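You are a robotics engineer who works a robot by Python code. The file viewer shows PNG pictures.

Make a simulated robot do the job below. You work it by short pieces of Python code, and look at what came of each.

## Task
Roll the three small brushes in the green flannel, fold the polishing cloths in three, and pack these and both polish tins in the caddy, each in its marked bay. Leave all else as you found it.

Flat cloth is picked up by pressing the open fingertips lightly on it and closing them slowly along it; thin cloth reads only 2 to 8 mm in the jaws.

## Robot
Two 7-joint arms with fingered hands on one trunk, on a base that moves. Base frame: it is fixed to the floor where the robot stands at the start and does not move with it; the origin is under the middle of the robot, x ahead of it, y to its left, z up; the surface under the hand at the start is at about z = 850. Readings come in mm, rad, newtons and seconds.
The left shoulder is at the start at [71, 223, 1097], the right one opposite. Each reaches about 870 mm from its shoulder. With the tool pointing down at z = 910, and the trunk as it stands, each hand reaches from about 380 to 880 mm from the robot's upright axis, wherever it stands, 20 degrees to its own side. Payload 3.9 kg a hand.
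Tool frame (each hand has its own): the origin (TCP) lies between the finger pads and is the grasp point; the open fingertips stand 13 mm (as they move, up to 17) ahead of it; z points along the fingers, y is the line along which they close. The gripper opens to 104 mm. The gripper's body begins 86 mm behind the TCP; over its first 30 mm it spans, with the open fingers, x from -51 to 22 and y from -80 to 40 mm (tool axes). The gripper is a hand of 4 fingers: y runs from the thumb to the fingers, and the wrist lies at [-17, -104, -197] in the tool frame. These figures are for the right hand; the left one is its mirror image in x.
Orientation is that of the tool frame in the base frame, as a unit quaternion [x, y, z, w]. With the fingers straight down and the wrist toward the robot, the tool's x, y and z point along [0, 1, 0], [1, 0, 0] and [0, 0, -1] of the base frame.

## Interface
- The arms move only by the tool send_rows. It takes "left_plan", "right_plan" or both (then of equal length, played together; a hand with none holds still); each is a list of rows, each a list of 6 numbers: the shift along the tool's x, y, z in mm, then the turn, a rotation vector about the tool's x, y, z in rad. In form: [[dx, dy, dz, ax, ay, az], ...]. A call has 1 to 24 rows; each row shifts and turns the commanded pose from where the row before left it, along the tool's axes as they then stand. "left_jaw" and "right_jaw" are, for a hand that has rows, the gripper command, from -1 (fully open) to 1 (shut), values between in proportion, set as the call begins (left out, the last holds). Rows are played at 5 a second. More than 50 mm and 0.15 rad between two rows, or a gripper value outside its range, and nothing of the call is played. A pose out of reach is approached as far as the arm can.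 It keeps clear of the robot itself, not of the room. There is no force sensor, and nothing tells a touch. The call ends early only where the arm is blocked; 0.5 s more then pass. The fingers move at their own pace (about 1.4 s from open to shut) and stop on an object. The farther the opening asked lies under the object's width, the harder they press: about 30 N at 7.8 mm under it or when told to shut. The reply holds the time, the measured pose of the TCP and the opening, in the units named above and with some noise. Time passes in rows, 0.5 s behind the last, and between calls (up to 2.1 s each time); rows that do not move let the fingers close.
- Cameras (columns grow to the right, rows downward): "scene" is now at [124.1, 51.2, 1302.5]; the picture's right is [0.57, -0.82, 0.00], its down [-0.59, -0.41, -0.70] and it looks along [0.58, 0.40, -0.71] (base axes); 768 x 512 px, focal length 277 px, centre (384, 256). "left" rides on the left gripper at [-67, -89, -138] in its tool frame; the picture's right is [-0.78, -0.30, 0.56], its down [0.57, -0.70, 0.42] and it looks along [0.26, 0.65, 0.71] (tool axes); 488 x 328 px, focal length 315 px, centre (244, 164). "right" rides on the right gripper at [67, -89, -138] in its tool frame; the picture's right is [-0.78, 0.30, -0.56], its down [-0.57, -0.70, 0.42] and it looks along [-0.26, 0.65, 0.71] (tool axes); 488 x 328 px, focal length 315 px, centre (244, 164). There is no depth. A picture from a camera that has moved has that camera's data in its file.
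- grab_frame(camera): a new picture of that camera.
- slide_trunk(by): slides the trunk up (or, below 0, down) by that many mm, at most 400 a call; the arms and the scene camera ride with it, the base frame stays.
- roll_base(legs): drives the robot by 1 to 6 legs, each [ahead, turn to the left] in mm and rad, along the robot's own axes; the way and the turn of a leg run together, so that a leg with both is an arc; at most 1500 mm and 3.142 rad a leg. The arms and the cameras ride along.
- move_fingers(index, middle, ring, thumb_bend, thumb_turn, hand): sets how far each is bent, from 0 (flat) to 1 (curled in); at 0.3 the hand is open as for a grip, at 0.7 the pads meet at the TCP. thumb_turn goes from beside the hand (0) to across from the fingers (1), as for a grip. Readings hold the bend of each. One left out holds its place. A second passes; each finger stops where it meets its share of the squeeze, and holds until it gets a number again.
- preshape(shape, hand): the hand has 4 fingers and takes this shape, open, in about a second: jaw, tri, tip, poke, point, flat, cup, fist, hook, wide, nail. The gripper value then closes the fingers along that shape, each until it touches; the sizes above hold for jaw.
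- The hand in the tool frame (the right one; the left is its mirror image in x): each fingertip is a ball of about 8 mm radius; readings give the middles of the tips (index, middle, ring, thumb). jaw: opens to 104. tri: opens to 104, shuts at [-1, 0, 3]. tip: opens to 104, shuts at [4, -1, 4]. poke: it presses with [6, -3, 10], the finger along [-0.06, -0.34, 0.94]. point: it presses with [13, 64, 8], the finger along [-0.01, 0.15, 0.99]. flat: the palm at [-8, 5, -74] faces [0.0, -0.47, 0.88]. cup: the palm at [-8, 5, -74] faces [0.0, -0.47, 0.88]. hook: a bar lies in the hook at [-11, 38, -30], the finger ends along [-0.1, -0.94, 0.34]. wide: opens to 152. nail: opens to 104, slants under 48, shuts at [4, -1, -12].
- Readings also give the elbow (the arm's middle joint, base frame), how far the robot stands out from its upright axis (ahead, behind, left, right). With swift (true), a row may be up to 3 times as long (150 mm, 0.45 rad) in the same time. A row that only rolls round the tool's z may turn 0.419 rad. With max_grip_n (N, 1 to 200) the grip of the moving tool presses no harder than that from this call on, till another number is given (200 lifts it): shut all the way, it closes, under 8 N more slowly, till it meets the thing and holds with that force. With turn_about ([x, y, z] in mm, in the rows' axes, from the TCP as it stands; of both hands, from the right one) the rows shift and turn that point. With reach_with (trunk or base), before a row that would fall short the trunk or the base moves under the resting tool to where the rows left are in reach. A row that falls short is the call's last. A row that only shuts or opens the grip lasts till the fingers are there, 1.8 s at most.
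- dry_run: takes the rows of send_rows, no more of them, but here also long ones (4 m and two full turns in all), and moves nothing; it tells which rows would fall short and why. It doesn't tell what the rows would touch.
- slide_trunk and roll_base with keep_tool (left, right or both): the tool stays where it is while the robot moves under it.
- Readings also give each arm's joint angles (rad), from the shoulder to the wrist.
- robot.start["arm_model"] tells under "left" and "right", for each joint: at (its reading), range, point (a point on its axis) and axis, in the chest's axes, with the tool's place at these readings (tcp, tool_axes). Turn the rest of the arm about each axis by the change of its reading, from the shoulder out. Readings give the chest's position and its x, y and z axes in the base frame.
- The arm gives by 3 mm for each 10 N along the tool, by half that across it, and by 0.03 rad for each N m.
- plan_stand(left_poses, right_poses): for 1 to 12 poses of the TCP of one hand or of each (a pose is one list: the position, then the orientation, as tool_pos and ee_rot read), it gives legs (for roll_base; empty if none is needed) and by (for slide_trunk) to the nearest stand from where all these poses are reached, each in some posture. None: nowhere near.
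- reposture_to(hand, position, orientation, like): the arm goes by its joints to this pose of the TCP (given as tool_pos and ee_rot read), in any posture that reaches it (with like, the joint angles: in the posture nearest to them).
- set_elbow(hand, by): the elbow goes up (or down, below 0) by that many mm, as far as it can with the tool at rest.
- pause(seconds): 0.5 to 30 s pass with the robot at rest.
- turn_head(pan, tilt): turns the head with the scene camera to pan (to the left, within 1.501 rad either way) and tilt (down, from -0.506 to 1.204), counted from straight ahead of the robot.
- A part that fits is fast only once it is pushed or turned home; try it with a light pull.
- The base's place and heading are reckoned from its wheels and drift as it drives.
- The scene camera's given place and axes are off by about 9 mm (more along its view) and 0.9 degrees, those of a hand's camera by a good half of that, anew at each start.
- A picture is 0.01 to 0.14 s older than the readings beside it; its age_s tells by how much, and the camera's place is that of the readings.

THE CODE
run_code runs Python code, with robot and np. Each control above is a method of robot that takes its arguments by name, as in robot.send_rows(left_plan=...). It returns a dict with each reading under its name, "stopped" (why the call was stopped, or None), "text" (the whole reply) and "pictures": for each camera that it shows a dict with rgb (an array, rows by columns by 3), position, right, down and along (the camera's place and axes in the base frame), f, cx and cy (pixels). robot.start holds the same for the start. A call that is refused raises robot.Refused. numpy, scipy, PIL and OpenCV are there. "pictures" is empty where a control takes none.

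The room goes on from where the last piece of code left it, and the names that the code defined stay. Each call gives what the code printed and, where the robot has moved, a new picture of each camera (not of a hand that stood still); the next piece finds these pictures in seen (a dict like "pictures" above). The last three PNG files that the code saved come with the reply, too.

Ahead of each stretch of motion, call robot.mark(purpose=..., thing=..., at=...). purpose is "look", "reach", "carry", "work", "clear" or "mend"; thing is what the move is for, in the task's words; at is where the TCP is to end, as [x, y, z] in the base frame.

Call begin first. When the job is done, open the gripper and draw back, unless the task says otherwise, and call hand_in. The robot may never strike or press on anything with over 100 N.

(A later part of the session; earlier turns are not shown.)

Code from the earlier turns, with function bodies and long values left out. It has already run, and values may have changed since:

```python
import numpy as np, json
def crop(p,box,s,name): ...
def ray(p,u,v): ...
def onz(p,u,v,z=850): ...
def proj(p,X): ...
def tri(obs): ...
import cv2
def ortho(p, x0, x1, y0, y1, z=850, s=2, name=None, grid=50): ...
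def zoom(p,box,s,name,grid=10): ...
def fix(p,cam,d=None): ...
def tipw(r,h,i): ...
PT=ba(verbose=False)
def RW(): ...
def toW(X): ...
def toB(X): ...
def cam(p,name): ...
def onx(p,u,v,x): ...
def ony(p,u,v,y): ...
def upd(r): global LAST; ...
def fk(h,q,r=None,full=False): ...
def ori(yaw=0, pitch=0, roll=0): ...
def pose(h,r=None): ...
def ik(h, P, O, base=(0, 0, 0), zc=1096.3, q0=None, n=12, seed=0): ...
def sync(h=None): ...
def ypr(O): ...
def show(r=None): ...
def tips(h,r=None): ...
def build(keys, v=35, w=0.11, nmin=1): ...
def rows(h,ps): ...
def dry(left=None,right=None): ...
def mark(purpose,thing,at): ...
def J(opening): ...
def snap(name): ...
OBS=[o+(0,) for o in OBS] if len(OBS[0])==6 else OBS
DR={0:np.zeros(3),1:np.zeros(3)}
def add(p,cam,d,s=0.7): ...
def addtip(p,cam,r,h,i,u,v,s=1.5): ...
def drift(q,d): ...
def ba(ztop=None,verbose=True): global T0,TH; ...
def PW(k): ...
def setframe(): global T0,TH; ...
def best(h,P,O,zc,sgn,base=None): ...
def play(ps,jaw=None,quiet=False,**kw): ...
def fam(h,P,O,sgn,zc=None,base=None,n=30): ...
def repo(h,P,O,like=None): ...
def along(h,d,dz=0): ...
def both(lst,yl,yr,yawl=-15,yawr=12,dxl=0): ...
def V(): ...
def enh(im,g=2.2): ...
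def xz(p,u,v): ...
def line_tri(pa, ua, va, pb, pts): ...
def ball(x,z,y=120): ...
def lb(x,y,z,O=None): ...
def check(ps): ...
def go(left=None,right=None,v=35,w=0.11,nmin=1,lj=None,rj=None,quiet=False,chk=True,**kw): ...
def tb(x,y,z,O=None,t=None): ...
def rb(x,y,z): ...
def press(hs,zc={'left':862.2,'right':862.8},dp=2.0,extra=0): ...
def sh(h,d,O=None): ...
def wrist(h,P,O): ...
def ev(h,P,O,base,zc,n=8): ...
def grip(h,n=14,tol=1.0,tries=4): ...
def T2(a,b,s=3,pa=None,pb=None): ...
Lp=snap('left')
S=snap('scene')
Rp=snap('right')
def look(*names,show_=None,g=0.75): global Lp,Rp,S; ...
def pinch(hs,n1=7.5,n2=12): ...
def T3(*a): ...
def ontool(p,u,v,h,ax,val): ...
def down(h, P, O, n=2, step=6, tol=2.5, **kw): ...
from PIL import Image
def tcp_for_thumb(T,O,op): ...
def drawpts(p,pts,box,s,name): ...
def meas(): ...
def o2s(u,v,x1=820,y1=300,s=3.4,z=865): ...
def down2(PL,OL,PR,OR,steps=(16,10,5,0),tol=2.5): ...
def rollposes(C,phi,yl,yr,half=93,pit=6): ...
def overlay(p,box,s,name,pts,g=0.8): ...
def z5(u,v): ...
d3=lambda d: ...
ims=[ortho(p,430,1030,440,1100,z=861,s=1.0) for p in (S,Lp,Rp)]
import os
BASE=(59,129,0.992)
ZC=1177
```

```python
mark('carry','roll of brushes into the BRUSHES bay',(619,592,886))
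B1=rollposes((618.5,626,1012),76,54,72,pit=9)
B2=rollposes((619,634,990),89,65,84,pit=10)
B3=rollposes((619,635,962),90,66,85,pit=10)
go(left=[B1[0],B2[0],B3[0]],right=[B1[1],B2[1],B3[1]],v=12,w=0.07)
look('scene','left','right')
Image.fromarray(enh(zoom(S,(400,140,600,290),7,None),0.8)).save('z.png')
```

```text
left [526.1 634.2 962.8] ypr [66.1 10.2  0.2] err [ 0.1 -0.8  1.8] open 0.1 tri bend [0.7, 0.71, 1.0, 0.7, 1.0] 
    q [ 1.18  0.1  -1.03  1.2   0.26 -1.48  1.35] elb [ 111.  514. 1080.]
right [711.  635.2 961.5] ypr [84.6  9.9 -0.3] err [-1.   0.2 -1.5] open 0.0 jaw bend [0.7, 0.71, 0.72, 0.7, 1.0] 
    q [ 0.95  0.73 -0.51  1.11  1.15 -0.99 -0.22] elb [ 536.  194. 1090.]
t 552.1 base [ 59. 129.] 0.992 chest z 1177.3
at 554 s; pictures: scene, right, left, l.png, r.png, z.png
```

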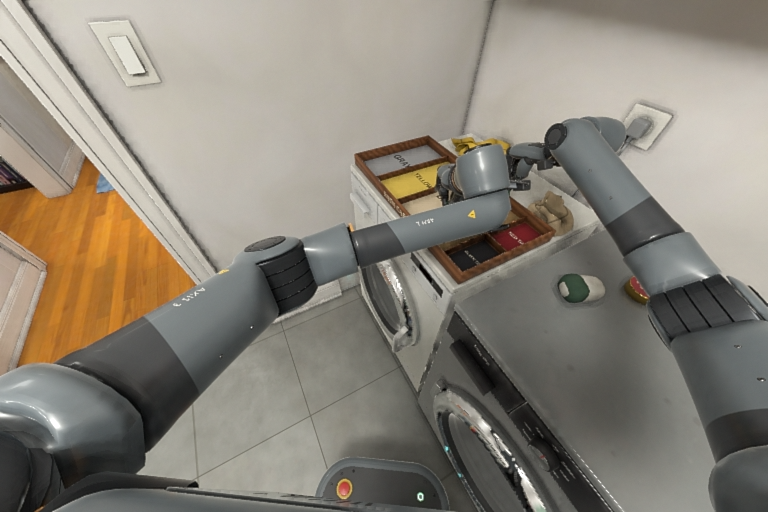

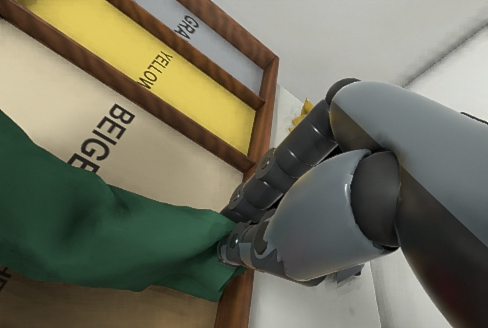

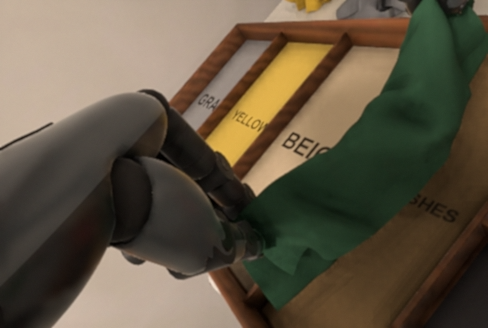

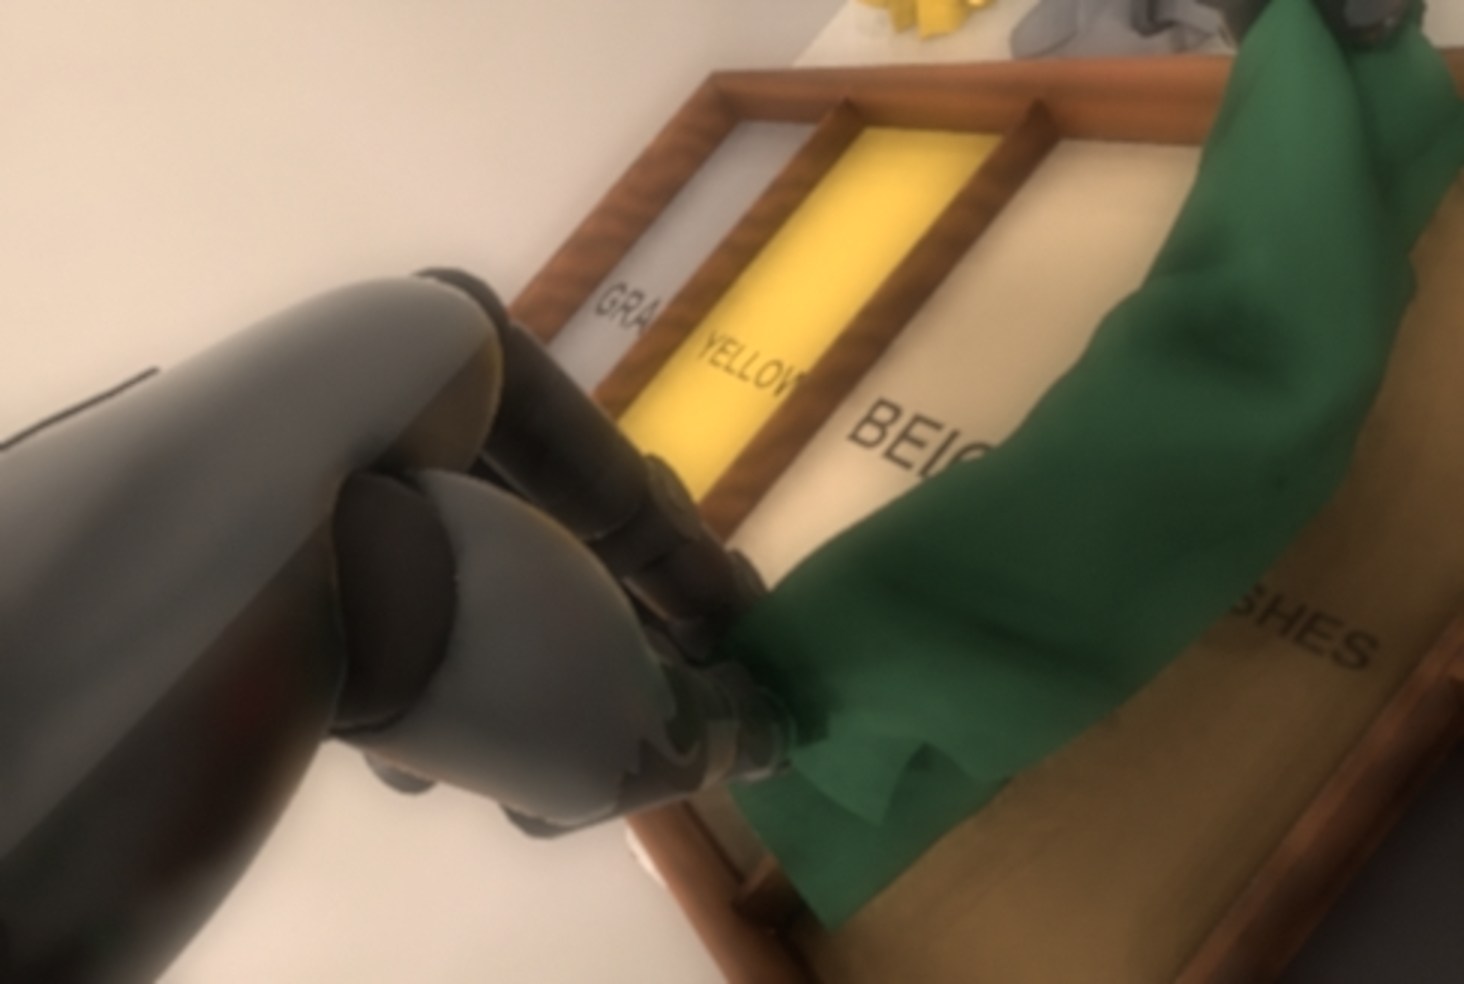

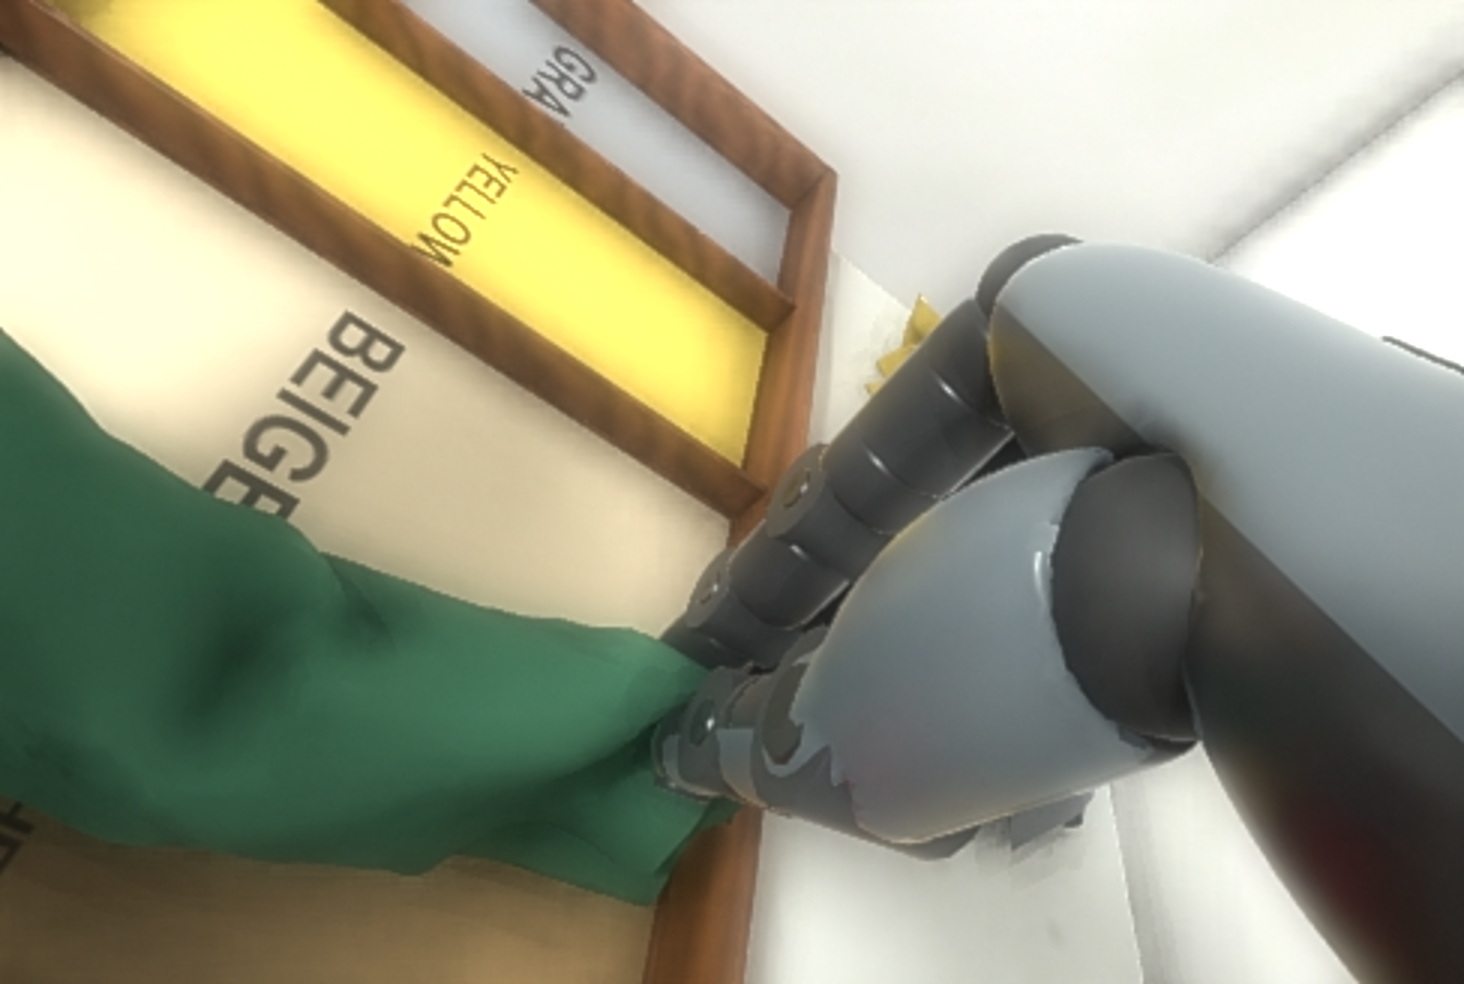

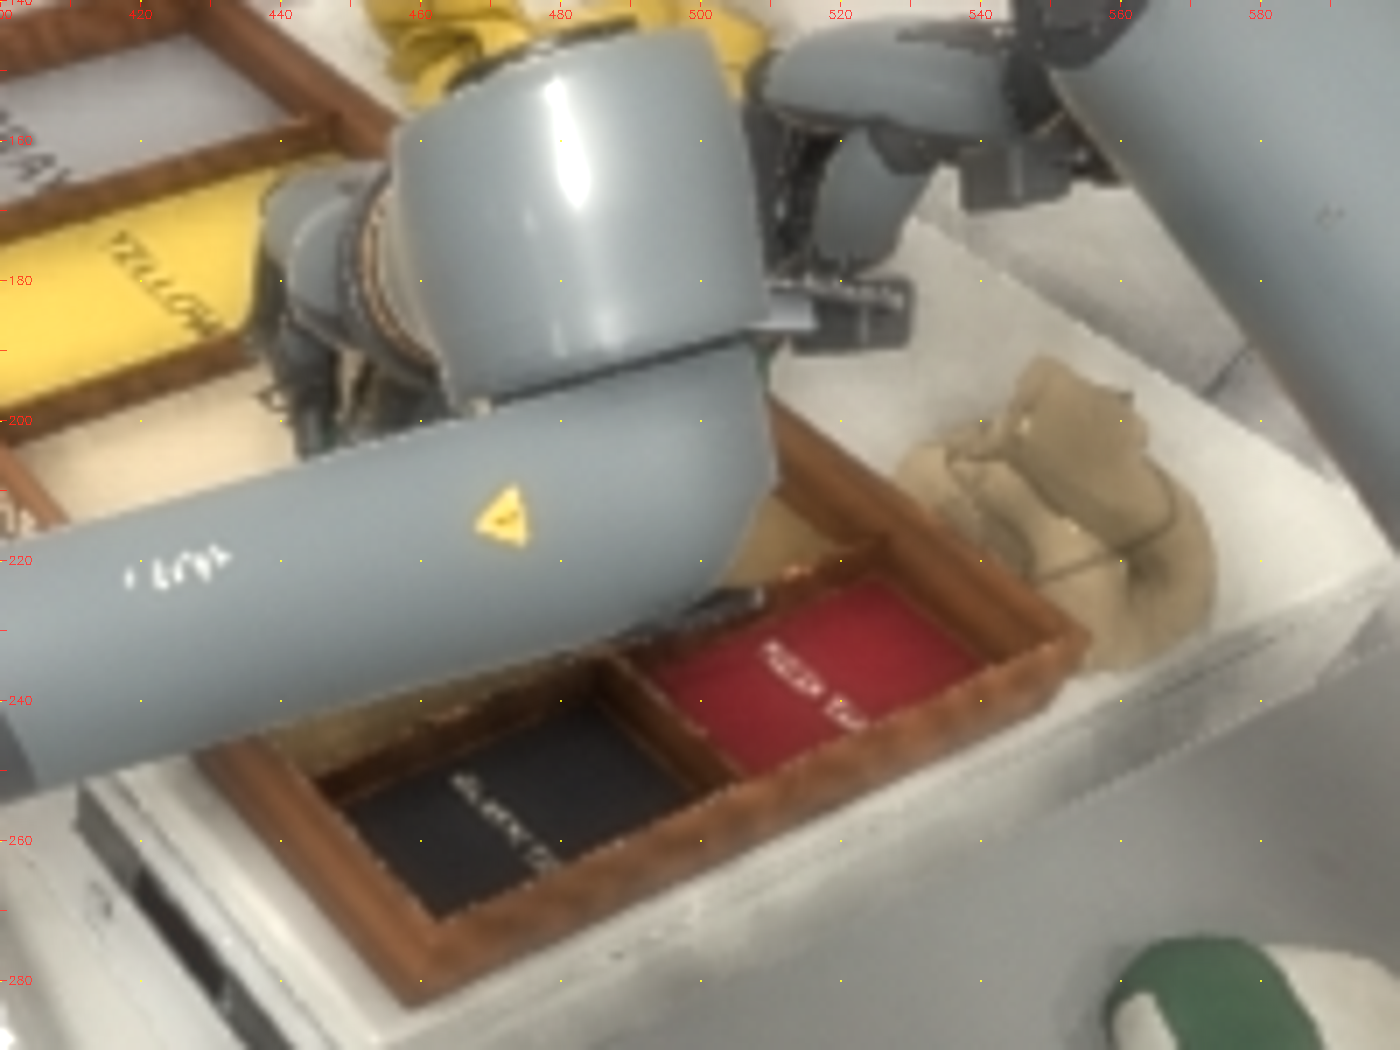

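```python
T2((420,875),(1415,290)); T2((458,855),(1410,255)); T2((340,560),(1143,290))
print('left low corner',ony(Lp,832/3,928/3,636).round(),onz(Lp,832/3,928/3,892).round())
print('right low corner',ony(Rp,655/3,905/3,630).round(),onz(Rp,655/3,905/3,895).round())
for u,v in ((1010,780),(1140,690),(1230,598),(1330,500)): print([onz(Lp,u/3,v/3,z).round().tolist() for z in (865,880,895)])
add(Rp['raw'],'right',d3({'beBL':(730,515),'yeBL':(768,333),'d3T':(765,493),'d4T':(793,305),'yc':(921,294),'cBLt':(837,172),'grBL':(790,210),'Bb':(345,311)}))
add(Lp['raw'],'left',d3({'beBL':(1062,139),'yeBL':(865,128),'d3T':(1040,100),'d4T':(849,99),'cBLt':(714,73),'grBL':(738,122),'Bb':(876,400),'Sl':(1360,653)}))
ba(ztop=850.4,verbose=False); setframe()
print({k:PW(k).round().tolist() for k in ('beBL','yeBL','d3T','d4T','yc','cBLt','grBL','Bb','Sl','redBL','cBRt','cFRb')})
look('left','right')
ims=[ortho(p,430,830,520,1100,z=876,s=1.5) for p in (Lp,Rp)]
Image.fromarray(enh(np.hstack(ims),0.7)).save('o.png');os.remove('l.png'); os.remove('r.png')
```

```text
[685.8 610.6 899.3] [[-0.0, 0.2], [-0.2, -0.0]]
[689.7 613.4 905.8] [[-0.2, 1.3], [-1.3, -0.1]]
[641.8 633.2 944. ] [[-0.5, 1.8], [-1.4, -0.4]]
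left low corner [492. 636. 885.] [493. 631. 892.]
right low corner [746. 630. 886.] [741. 626. 895.]
[[546.0, 635.0, 865.0], [546.0, 626.0, 880.0], [545.0, 617.0, 895.0]]
[[583.0, 623.0, 865.0], [580.0, 615.0, 880.0], [578.0, 607.0, 895.0]]
[[614.0, 619.0, 865.0], [610.0, 611.0, 880.0], [605.0, 603.0, 895.0]]
[[648.0, 614.0, 865.0], [641.0, 607.0, 880.0], [634.0, 599.0, 895.0]]
res right 1 [768.01304001 217.67060305 929.4       ] [-2.2 -0.7]
res right 2 beBL [-1.  -1.6]
res right 2 yeBL [-0.6 -2.1]
res left 2 Bb [-1.6 -0.4]
scene [-3.8 -1.3 -2.1] [-0.25  0.76 -0.5 ]
left [-2.3 -2.1 -7.8] [-0.12 -0.05 -0.44]
right [-0.1 -2.9  3.1] [-0.54  0.21  0.08]
ztop 850.6339120025149 drift [ 0.6509 -0.2278 -0.0257]
{'beBL': [763.0, 793.0, 861.0], 'yeBL': [769.0, 933.0, 857.0], 'd3T': [765.0, 795.0, 879.0], 'd4T': [765.0, 925.0, 880.0], 'yc': [842.0, 1008.0, 891.0], 'cBLt': [777.0, 1075.0, 890.0], 'grBL': [772.0, 1078.0, 853.0], 'Bb': [614.0, 736.0, 897.0], 'Sl': [619.0, 592.0, 856.0], 'redBL': [763.0, 562.0, 860.0], 'cBRt': [773.0, 484.0, 888.0], 'cFRb': [465.0, 486.0, 853.0]}
at 559 s; pictures: o.png
```

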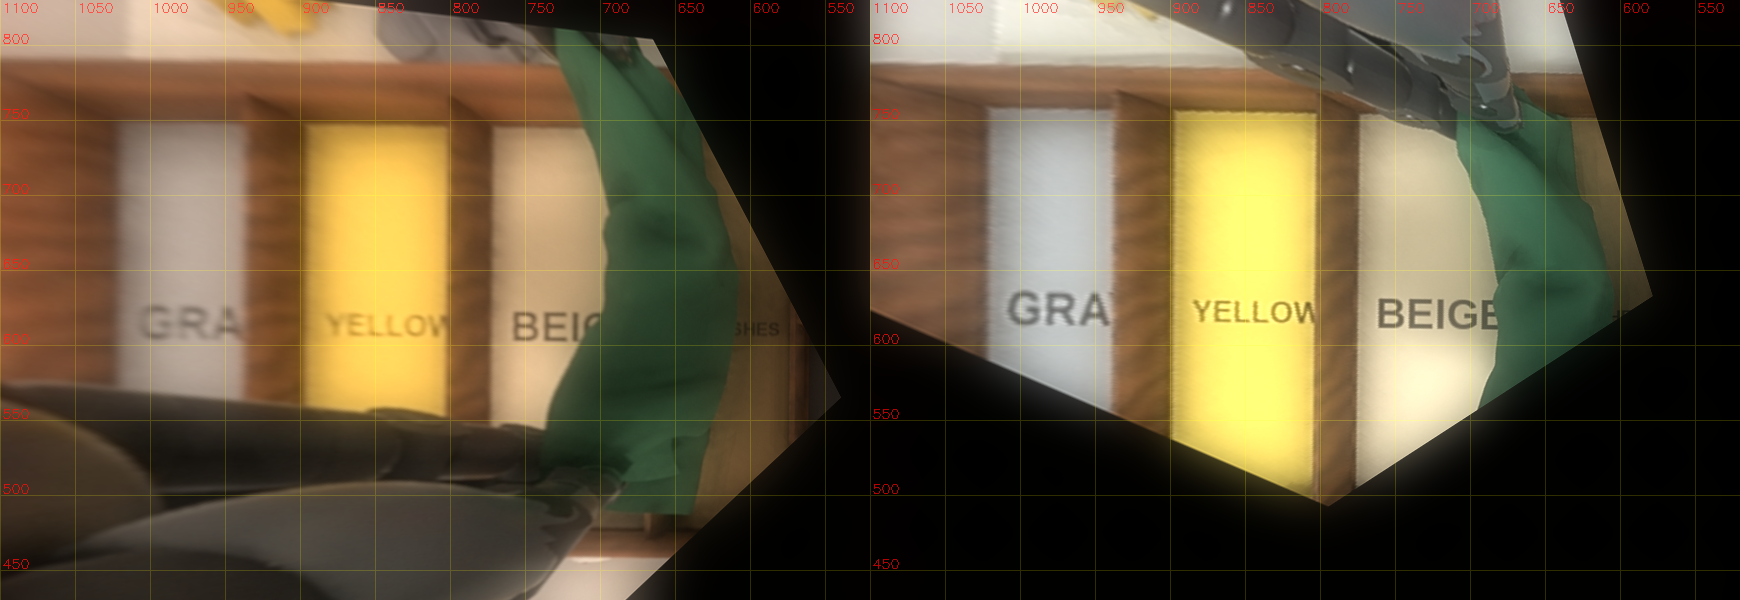

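```python
OBS[:]=[o for o in OBS if not (isinstance(o[2],str) and o[2]=='Bb')]; PT.pop('Bb')
C1=rollposes((619,635,940),90,66,85,pit=10)
C2=rollposes((619,624,923),90,66,85,pit=7)
go(left=[C1[0],C2[0]],right=[C1[1],C2[1]],v=8,w=0.05)
look('left','right');
```

```text
left [525.  622.  923.8] ypr [66.   7.   0.1] err [-1.  -2.   1.8] open 0.1 tri bend [0.7, 0.71, 1.0, 0.7, 1.0] 
    q [ 1.14  0.08 -1.07  1.16  0.28 -1.44  1.37] elb [ 114.  510. 1065.]
right [710.5 623.7 924.3] ypr [85.2  7.  -0.2] err [-1.5 -0.3  0.3] open 0.0 jaw bend [0.7, 0.71, 0.72, 0.7, 1.0] 
    q [ 0.92  0.72 -0.53  1.09  1.15 -0.98 -0.25] elb [ 534.  192. 1079.]
t 562.7 base [ 59. 129.] 0.991 chest z 1177.6
at 563 s; pictures: scene, right, left, l.png, r.png
```

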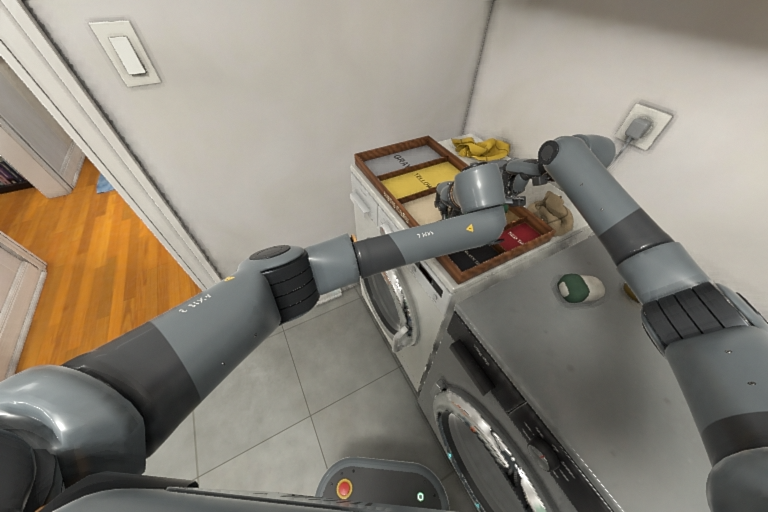

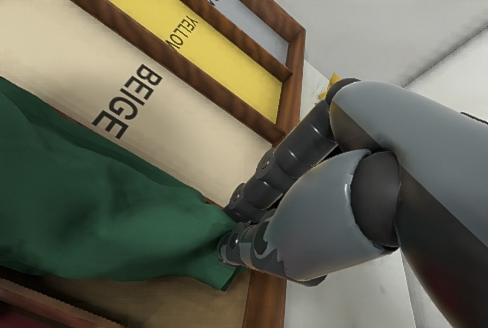

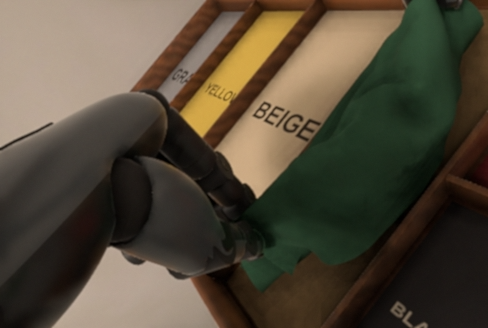

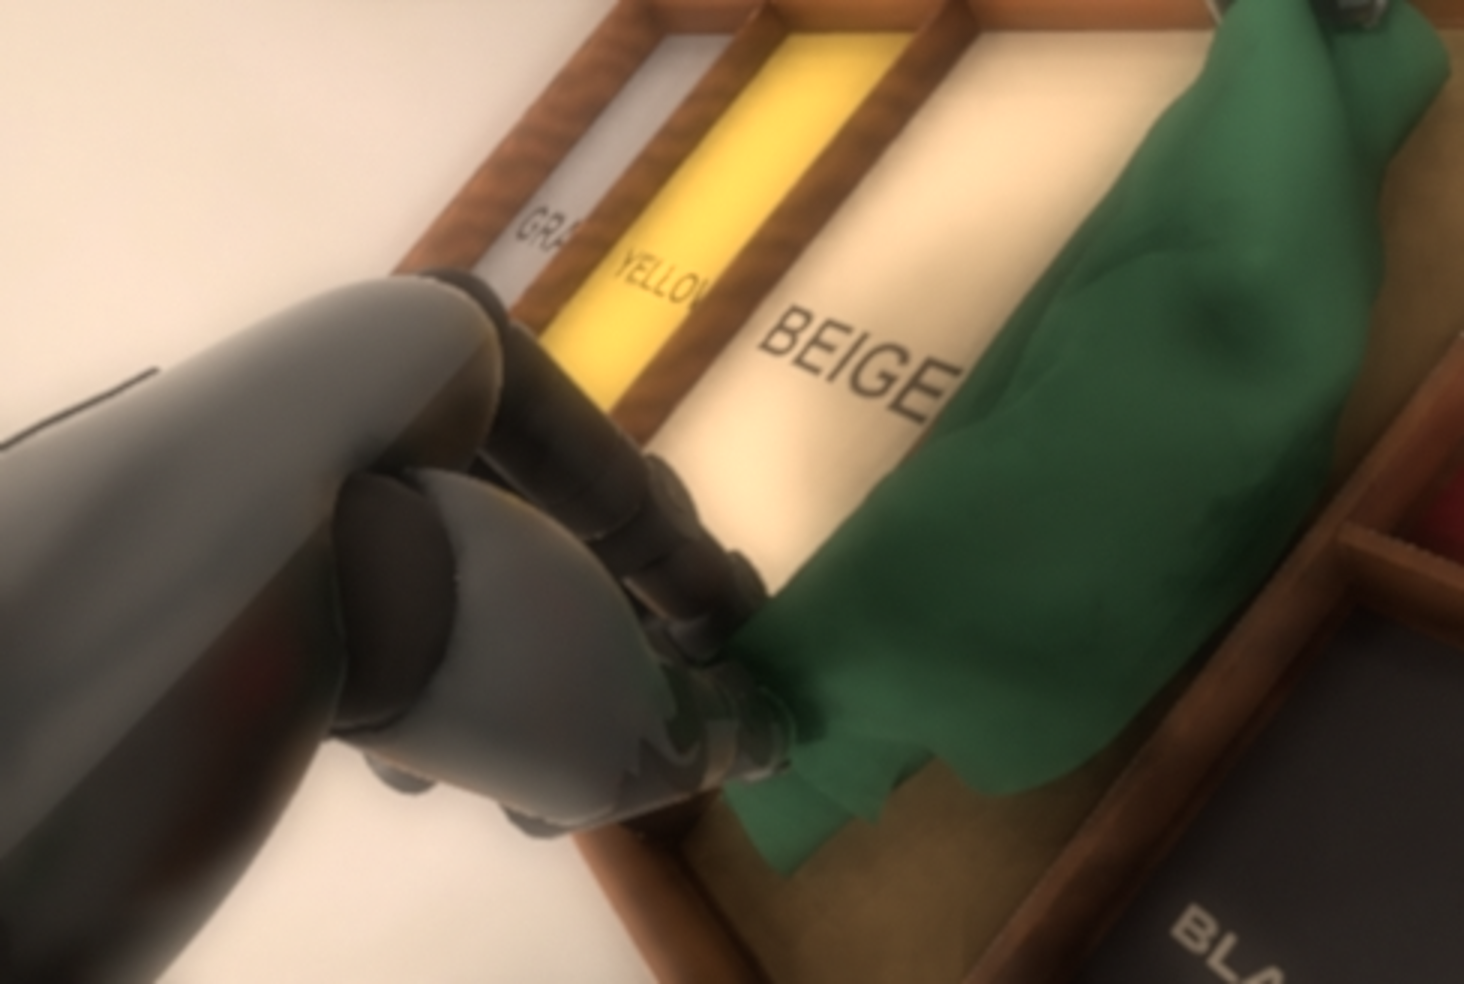

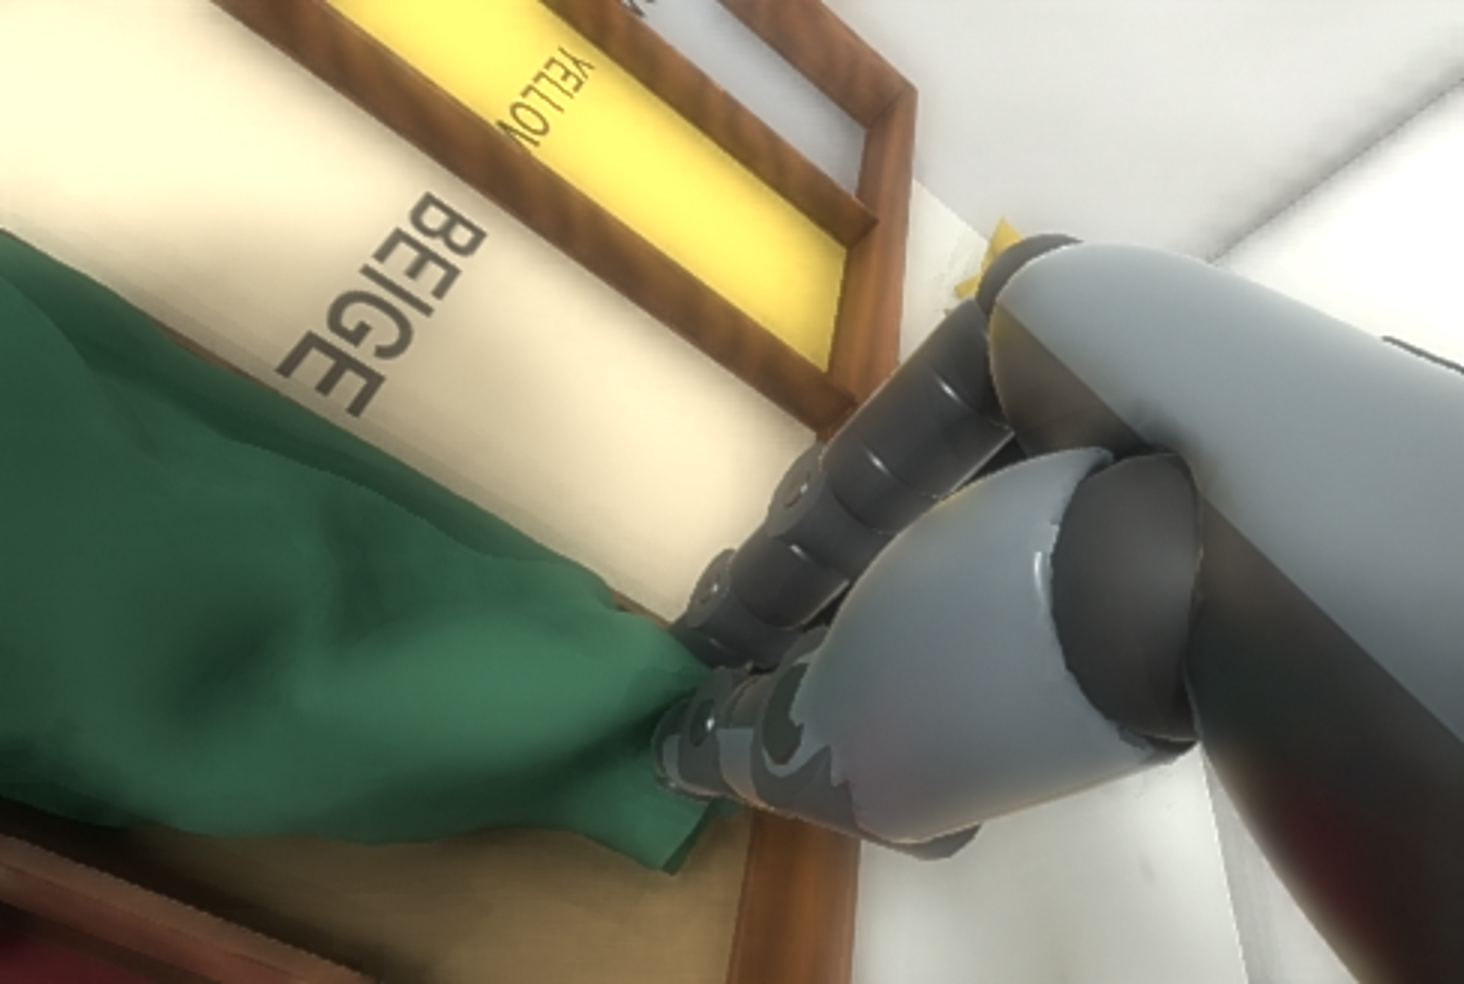

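```python
ims=[ortho(p,450,790,540,720,z=z,s=2.5,grid=20) for p,z in ((Lp,862),(Rp,862),(Lp,880),(Rp,880))]
Image.fromarray(enh(np.hstack(ims),0.55)).save('o.png')
Image.fromarray(enh(np.array(Image.fromarray(Lp['rgb']).resize((1464,984),Image.BICUBIC)),0.45)).save('l.png')
Image.fromarray(enh(np.array(Image.fromarray(Rp['rgb']).resize((1464,984),Image.BICUBIC)),0.45)).save('r.png')
```

```text
at 563 s; pictures: o.png, l.png, r.png
```

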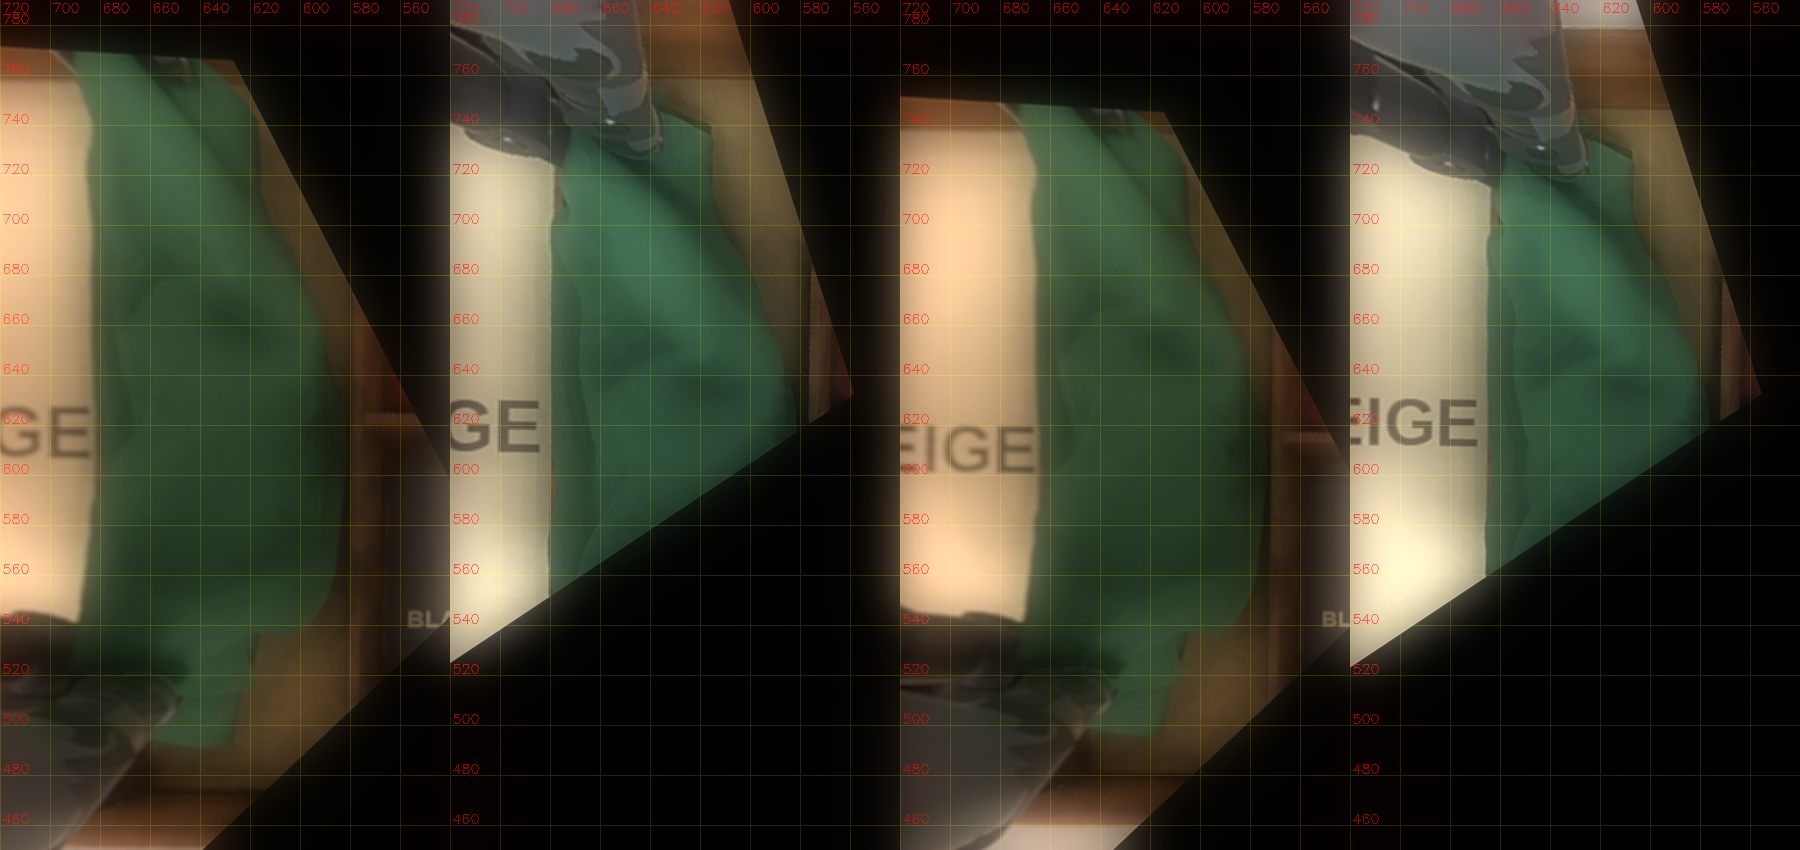

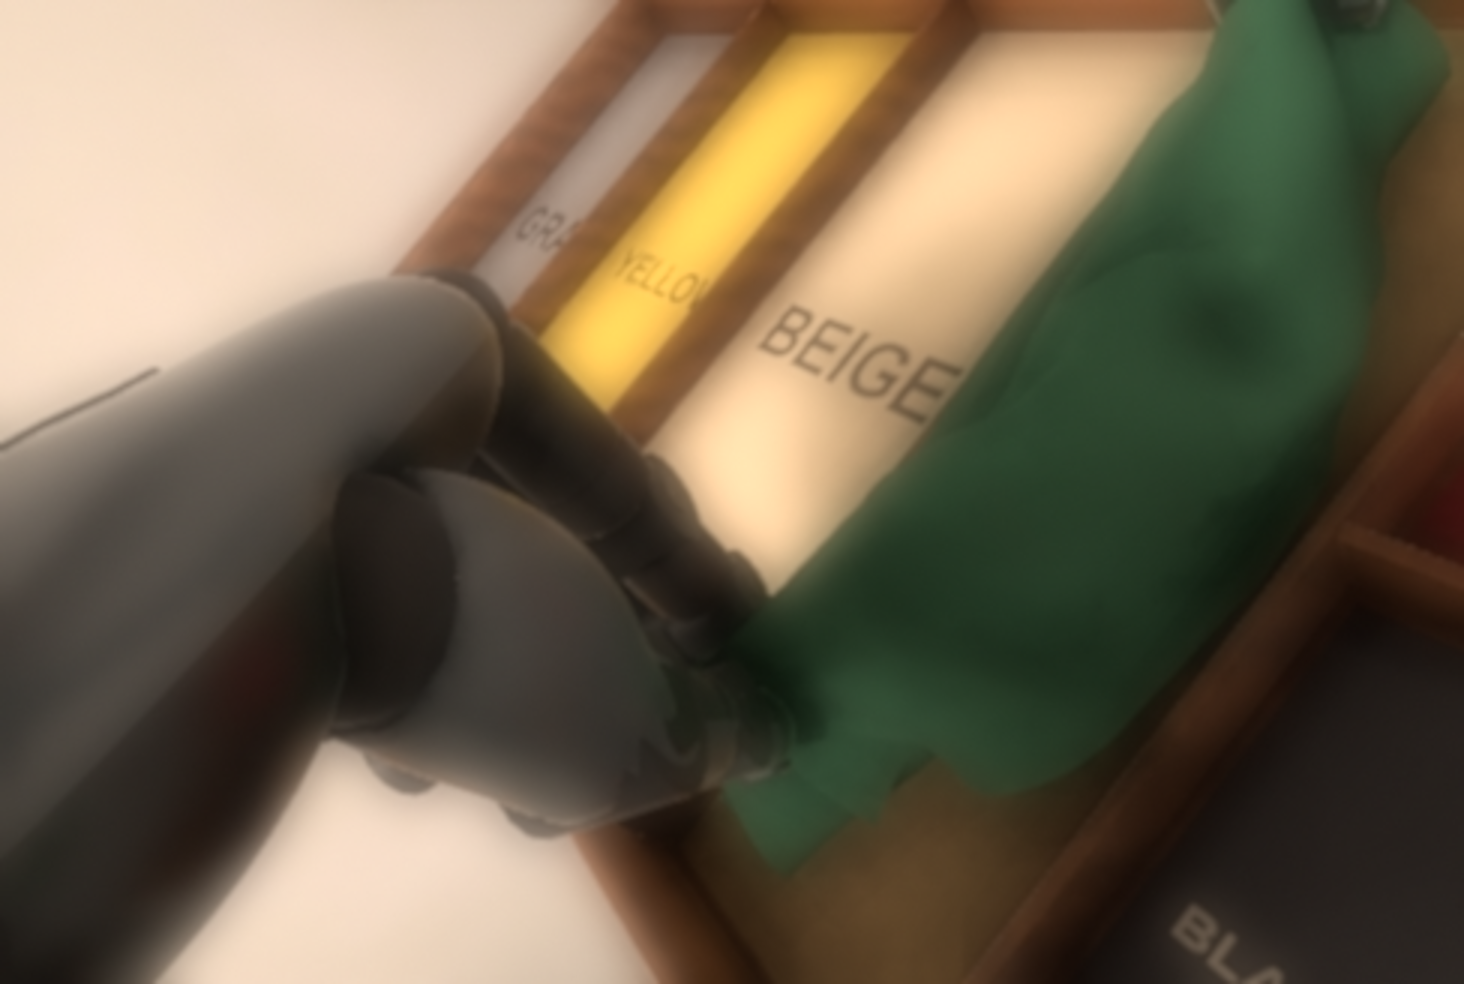

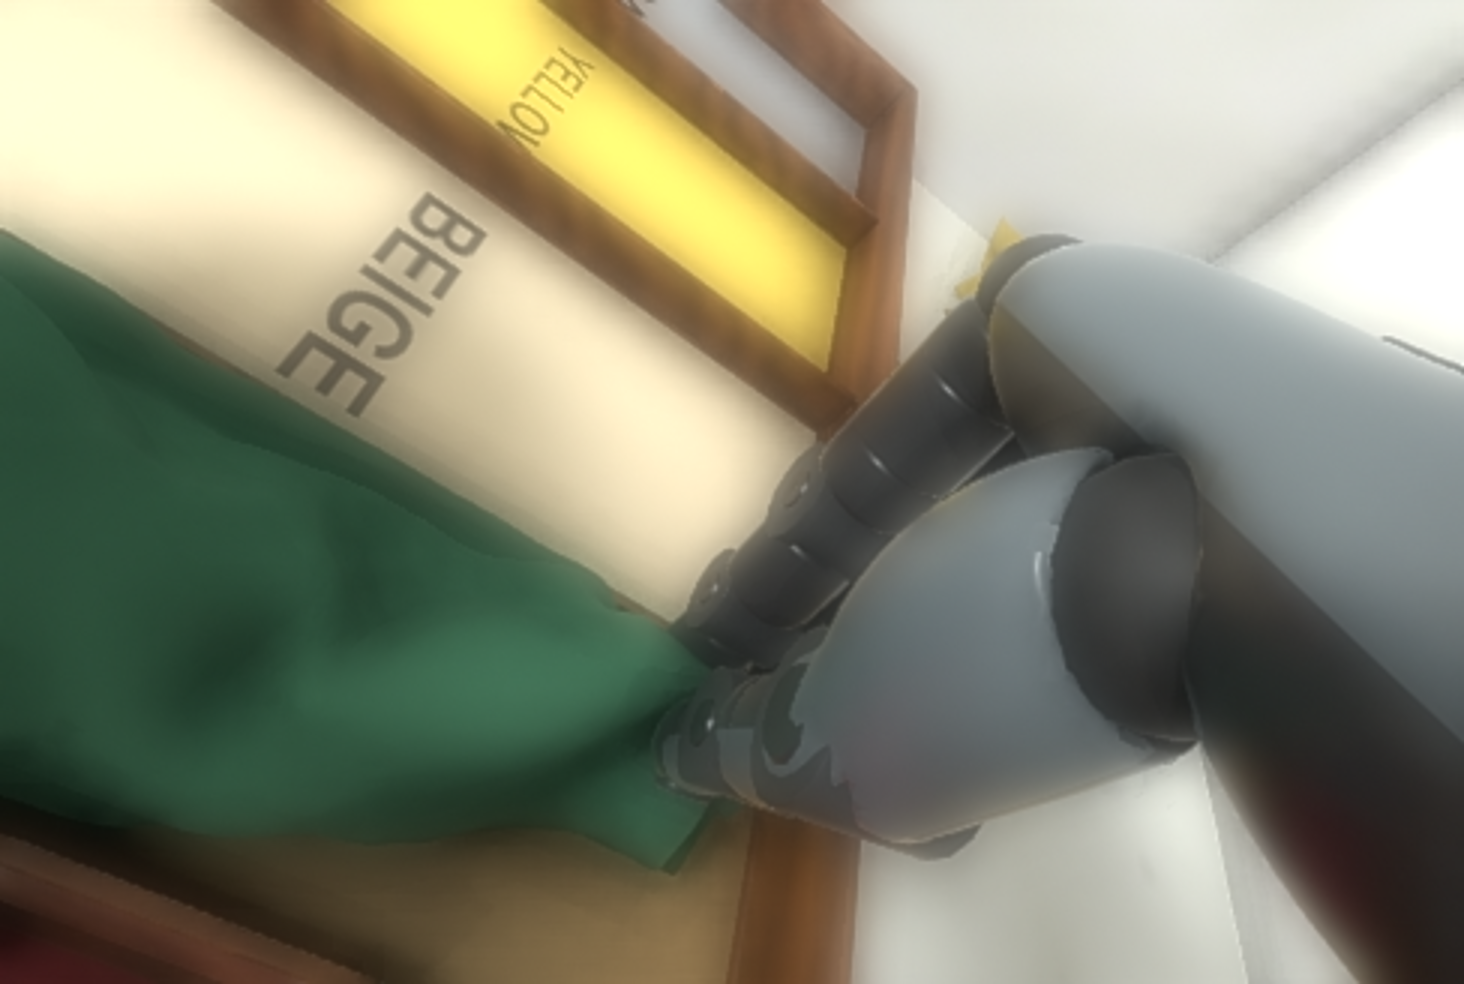

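```python
C3=rollposes((619,609,908),90,66,85,pit=4)
C4=rollposes((619,600,892),90,66,85,pit=2)
go(left=[C3[0],C4[0]],right=[C3[1],C4[1]],v=8,w=0.05)
look('left','right',g=0.55);
```

```text
left [523.6 599.9 893.2] ypr [65.8  2.3  0.1] err [-2.4 -0.1  2.2] open 0.1 tri bend [0.7, 0.71, 1.0, 0.7, 1.0] 
    q [ 1.11  0.03 -1.07  1.12  0.31 -1.44  1.37] elb [ 117.  498. 1056.]
right [712.2 601.  891.5] ypr [85.   2.3 -0.1] err [ 0.2  1.  -1.5] open 0.0 jaw bend [0.7, 0.71, 0.72, 0.7, 1.0] 
    q [ 0.88  0.73 -0.55  1.1   1.14 -1.02 -0.25] elb [ 536.  185. 1070.]
t 564.2 base [ 59. 129.] 0.991 chest z 1177.6
at 564 s; pictures: scene, right, left, l.png, r.png
```

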